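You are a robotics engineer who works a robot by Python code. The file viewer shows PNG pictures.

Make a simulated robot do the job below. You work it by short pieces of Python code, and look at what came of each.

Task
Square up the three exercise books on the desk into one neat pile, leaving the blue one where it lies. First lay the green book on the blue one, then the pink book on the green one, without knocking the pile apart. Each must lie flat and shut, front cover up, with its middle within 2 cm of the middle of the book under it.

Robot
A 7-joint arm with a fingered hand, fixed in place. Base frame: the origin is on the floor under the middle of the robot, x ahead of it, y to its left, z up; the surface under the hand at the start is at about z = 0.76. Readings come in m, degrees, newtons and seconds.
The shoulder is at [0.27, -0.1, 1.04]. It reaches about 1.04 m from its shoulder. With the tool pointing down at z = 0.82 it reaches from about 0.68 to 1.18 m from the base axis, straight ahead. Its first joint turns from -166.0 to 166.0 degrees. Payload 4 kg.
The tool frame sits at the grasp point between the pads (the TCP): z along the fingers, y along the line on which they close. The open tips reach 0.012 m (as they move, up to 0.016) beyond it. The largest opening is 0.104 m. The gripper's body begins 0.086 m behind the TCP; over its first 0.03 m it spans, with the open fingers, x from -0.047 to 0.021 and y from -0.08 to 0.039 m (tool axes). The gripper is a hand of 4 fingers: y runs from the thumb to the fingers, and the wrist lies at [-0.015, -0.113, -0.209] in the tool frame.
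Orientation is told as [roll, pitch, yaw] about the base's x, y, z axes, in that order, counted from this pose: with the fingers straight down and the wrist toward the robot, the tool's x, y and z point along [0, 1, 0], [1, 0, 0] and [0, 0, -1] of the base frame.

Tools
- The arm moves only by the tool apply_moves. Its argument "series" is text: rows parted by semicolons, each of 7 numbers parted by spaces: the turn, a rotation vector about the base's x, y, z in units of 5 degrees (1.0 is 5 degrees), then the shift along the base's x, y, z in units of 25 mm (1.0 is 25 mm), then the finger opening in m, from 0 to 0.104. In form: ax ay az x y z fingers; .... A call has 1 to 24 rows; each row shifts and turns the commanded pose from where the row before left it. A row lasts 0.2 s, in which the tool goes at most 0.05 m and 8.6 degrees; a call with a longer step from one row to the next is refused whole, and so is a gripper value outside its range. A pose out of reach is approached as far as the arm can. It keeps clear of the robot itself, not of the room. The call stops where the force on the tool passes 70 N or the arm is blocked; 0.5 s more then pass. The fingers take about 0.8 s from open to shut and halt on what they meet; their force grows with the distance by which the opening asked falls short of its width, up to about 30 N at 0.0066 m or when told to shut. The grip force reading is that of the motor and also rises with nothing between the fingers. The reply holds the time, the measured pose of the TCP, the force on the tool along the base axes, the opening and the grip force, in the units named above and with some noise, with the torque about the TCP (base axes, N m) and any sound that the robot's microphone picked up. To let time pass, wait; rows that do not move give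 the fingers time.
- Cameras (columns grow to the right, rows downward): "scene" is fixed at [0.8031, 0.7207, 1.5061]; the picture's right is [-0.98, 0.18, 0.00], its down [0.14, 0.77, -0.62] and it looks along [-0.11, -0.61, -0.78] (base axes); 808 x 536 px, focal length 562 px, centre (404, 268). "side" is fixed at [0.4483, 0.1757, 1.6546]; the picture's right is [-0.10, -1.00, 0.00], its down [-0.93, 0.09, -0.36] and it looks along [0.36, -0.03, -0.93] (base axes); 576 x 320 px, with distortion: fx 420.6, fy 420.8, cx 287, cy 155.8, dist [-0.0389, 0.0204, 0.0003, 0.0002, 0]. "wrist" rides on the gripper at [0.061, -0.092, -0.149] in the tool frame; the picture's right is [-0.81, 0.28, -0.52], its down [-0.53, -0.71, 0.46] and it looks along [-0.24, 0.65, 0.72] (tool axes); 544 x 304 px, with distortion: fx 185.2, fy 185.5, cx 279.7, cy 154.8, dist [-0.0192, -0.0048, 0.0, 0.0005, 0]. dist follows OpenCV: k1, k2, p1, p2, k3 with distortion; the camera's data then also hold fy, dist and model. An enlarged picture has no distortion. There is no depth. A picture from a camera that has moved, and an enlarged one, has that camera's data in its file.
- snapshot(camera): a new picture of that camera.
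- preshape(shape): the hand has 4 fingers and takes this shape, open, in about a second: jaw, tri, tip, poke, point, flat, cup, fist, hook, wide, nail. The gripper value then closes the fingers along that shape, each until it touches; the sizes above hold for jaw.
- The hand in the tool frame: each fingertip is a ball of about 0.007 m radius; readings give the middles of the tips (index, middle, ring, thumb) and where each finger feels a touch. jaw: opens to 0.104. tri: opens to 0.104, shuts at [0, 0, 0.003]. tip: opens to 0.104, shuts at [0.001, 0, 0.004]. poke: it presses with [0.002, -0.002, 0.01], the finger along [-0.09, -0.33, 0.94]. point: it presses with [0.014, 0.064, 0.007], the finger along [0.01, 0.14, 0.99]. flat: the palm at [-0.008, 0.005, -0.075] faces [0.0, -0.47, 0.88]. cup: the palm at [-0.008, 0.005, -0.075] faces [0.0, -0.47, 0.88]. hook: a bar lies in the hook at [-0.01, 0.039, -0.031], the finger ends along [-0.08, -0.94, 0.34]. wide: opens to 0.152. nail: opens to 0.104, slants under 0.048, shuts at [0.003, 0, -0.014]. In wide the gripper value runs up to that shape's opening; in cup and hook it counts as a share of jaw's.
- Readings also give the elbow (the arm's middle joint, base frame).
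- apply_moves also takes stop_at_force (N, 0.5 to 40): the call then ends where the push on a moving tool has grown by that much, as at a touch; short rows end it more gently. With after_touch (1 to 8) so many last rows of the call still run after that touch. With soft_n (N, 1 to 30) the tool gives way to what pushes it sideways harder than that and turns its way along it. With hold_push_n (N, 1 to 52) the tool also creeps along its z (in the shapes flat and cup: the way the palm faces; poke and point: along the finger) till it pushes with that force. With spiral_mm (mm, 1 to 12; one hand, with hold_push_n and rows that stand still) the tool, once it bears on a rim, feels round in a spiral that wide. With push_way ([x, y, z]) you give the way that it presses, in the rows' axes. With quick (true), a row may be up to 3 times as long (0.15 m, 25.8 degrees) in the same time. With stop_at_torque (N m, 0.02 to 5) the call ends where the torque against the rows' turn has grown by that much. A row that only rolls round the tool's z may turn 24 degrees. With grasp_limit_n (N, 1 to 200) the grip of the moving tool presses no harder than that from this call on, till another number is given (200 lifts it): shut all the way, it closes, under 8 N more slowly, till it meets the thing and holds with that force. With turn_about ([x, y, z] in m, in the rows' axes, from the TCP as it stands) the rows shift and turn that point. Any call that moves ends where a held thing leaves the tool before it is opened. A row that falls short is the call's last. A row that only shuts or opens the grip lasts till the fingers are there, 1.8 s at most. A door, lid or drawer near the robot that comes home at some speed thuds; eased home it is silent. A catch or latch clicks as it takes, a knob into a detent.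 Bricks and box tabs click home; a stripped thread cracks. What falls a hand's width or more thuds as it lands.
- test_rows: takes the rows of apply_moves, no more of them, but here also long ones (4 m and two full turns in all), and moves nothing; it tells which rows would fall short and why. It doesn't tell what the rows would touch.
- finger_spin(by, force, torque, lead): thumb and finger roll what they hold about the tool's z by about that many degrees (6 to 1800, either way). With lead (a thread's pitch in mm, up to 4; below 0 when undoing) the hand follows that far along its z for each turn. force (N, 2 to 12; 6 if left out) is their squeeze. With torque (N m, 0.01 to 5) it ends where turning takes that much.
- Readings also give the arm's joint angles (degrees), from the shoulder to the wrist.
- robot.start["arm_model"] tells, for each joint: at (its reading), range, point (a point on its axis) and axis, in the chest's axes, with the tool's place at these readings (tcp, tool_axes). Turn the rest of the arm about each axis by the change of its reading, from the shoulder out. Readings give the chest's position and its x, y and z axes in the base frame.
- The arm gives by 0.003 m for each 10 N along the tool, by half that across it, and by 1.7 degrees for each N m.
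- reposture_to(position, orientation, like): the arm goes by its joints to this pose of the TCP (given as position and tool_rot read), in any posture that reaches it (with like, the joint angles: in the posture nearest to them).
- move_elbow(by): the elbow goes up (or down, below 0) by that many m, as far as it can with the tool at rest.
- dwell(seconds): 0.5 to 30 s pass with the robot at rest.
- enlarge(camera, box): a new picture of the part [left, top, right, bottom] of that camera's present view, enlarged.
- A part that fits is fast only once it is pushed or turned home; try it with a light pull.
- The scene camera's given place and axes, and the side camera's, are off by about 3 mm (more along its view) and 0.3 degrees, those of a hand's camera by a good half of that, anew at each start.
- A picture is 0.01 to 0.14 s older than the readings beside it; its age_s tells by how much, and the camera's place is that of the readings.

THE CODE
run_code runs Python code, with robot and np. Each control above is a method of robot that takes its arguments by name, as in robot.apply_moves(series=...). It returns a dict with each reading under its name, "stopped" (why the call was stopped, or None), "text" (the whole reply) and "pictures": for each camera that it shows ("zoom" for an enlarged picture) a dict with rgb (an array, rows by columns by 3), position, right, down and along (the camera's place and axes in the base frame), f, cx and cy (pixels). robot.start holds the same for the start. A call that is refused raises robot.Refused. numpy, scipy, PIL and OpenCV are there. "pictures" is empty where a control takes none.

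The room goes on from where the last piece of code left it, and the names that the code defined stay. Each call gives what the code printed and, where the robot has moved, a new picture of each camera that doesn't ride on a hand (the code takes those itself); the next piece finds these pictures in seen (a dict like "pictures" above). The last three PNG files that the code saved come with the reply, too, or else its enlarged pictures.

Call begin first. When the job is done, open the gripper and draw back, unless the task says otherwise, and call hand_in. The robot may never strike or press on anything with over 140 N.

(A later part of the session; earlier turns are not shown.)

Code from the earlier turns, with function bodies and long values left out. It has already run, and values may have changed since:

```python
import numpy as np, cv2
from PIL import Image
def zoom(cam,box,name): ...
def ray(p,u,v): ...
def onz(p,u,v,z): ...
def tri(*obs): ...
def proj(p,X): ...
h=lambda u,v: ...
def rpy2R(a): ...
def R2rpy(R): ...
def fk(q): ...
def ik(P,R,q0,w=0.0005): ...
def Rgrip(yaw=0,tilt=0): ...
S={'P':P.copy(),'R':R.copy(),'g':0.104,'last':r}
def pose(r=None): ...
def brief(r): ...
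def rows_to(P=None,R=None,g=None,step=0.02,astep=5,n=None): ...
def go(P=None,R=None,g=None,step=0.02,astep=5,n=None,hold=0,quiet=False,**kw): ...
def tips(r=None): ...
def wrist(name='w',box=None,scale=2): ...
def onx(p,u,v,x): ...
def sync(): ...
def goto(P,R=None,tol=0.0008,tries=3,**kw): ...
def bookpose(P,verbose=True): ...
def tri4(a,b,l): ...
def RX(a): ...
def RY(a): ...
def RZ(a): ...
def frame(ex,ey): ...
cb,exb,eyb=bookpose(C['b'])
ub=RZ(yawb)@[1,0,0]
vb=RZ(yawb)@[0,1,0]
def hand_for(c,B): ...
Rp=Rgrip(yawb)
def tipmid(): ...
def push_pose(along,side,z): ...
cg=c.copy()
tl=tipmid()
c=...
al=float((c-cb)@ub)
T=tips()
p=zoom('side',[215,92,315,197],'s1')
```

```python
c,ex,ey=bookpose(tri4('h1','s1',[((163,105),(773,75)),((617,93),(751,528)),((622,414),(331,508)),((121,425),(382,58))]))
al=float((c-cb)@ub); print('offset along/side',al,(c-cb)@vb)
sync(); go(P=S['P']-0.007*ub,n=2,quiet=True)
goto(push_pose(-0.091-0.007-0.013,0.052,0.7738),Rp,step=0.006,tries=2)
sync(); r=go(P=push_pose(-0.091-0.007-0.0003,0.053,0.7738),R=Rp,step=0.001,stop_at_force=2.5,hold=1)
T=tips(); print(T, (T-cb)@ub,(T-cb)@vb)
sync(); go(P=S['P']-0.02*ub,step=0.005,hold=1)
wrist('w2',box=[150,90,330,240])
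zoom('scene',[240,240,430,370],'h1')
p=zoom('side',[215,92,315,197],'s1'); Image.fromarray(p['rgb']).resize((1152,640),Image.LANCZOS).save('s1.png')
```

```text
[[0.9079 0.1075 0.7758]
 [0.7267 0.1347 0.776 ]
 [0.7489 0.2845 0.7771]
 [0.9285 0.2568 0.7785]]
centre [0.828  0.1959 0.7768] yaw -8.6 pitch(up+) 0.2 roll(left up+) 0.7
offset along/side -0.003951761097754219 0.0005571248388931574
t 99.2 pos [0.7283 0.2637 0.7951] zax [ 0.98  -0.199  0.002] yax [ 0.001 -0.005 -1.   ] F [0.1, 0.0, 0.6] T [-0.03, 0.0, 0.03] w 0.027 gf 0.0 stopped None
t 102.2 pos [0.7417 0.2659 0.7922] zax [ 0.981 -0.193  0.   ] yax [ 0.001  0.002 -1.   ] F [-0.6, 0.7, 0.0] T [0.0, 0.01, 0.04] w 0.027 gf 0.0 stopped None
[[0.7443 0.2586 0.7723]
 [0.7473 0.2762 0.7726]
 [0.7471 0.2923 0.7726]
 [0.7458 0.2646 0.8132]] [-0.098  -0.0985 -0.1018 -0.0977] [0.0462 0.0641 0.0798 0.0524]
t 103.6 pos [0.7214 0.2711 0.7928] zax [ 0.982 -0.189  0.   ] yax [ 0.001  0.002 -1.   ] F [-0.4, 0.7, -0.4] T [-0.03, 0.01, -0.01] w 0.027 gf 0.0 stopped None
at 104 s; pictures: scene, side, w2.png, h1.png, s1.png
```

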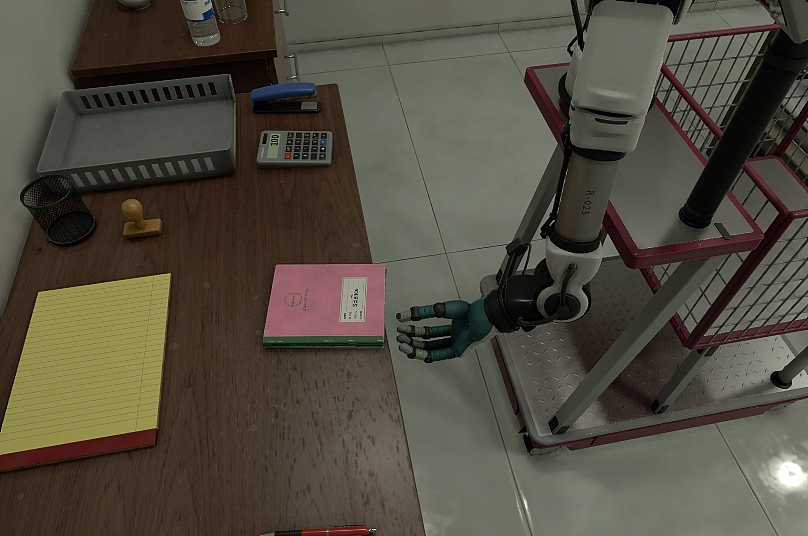

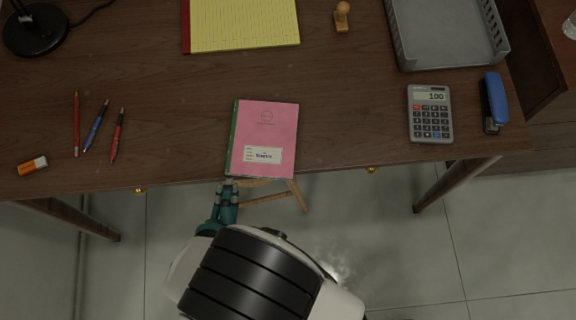

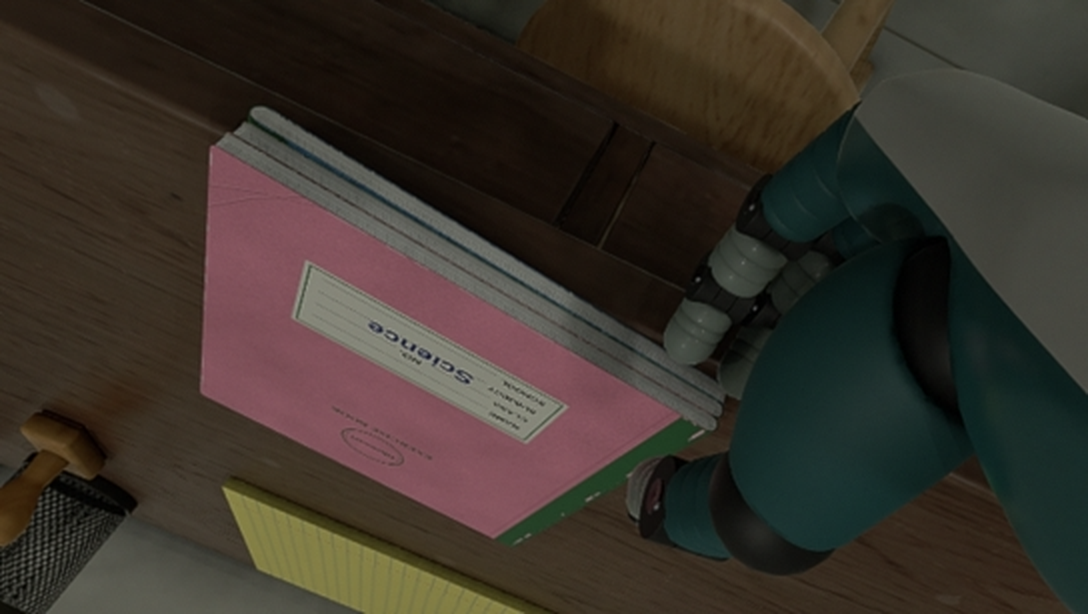

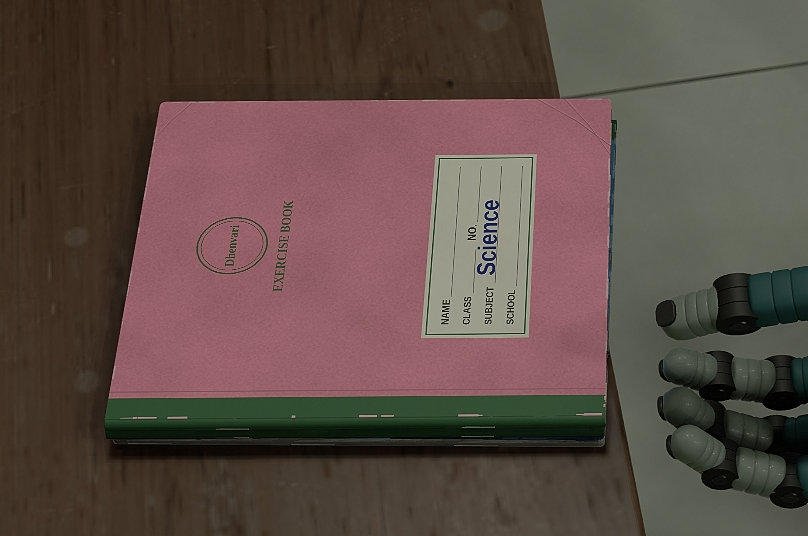

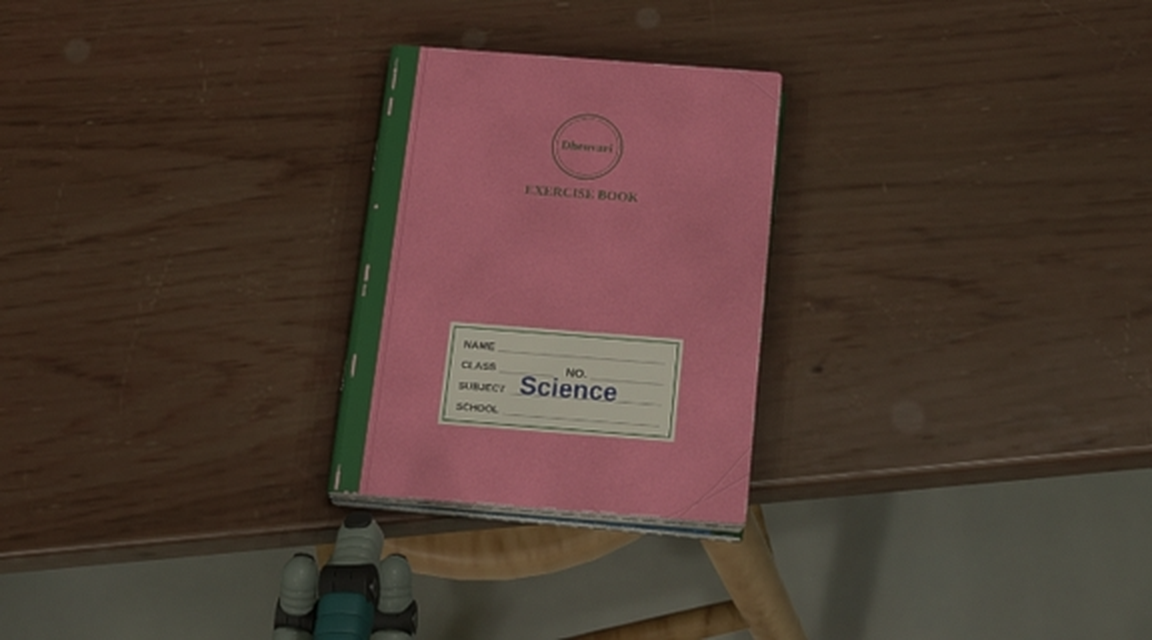

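```python
c,ex,ey=bookpose(tri4('h1','s1',[((160,102),(781,72)),((611,99),(746,523)),((605,418),(329,491)),((105,419),(393,44))]))
print('pink-green',(c-cg),'green-blue',cg-cb)
sync(); go(P=[0.66,0.29,0.80],step=0.012)
sync(); go(P=[0.64,0.32,0.92],g=0.104,step=0.02,hold=2)
r=robot.dwell(seconds=2); S['last']=r; brief(r)
a=robot.start['pictures']['scene']['rgb']; b=robot.snapshot(camera='scene')['pictures']['scene']['rgb']
Image.fromarray(np.hstack([a[:,:450],b[:,:450]])).save('cmp.png')
zoom('scene',[240,250,410,360],'h1')
wrist('w2',box=[100,40,300,190]);
```

```text
[[0.9094 0.1043 0.7743]
 [0.7293 0.1361 0.7744]
 [0.7553 0.2849 0.7771]
 [0.9345 0.2525 0.7775]]
centre [0.8321 0.1945 0.7758] yaw -10.1 pitch(up+) 0.0 roll(left up+) 1.1
pink-green [-0.0002 -0.0003  0.006 ] green-blue [0.0006 0.0002 0.0064]
t 105.3 pos [0.6606 0.2896 0.8003] zax [ 0.982 -0.187 -0.002] yax [-0.002  0.001 -1.   ] F [-0.7, 0.4, 0.1] T [0.03, 0.04, 0.01] w 0.027 gf 0.0 stopped None
t 107.4 pos [0.6417 0.3181 0.9201] zax [ 0.983 -0.186 -0.002] yax [-0.002  0.    -1.   ] F [0.7, 0.2, 0.5] T [0.01, 0.0, 0.01] w 0.0969 gf 0.1 stopped None
t 109.5 pos [0.6417 0.3181 0.9199] zax [ 0.982 -0.187 -0.003] yax [-0.003  0.    -1.   ] F [-0.3, -0.8, -0.4] T [0.0, 0.01, -0.03] w 0.0969 gf 0.0 stopped None
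at 111 s; pictures: scene, side, cmp.png, h1.png, w2.png
```

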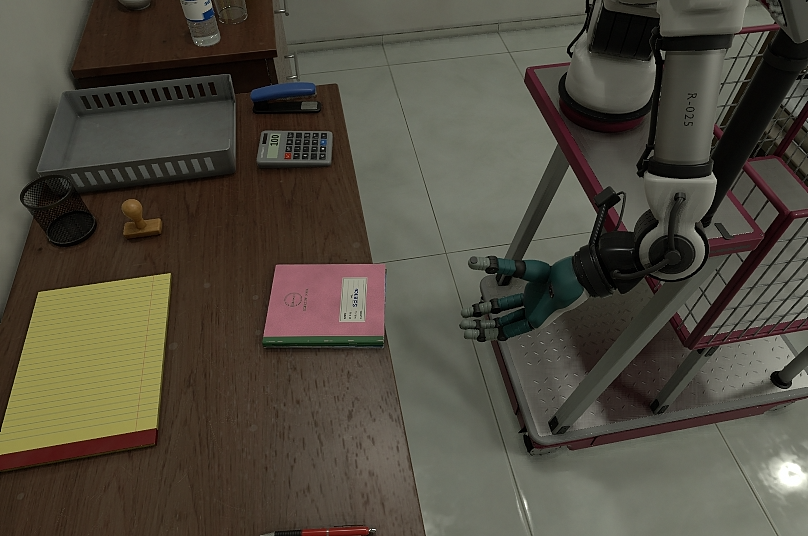

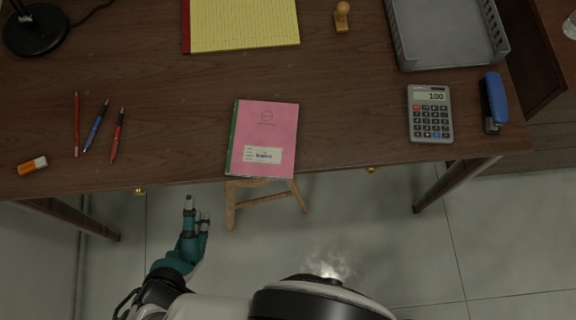

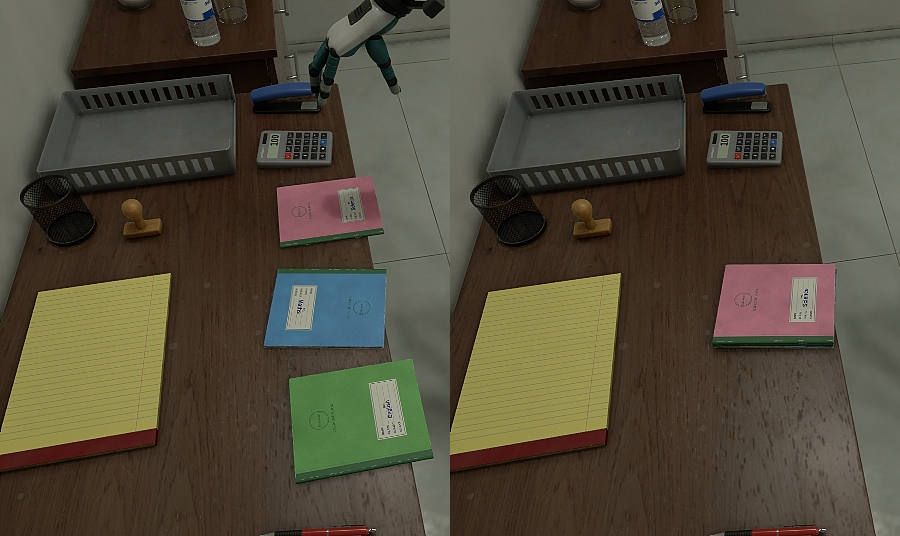

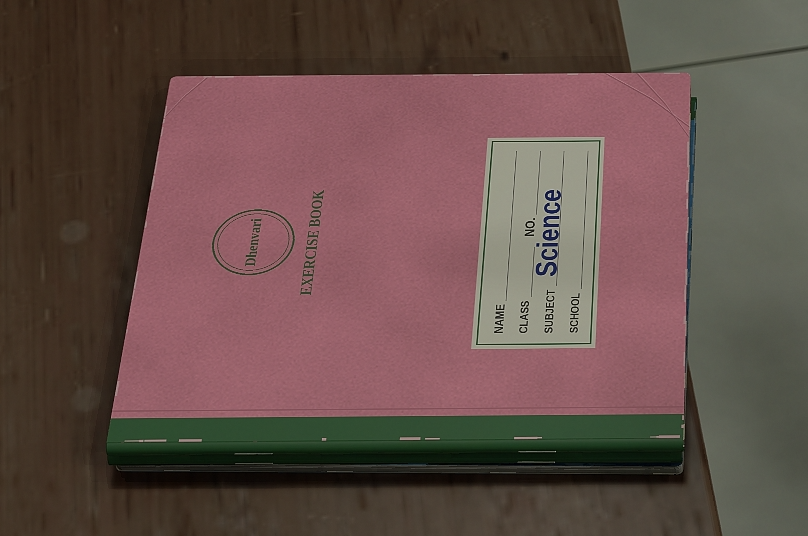

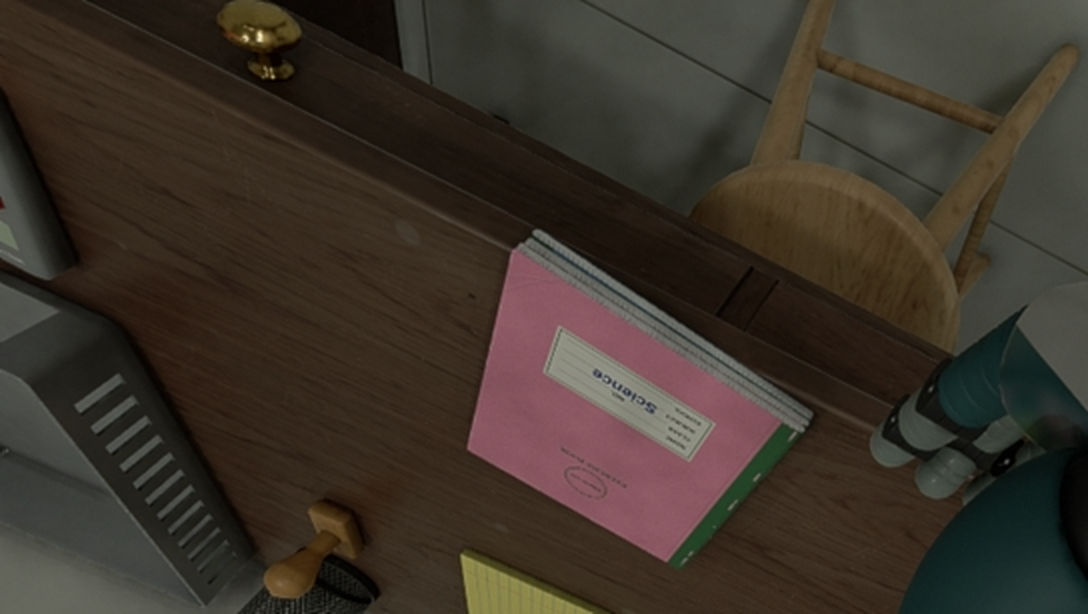

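Request:
hand_in()

```text
Handed in.
```

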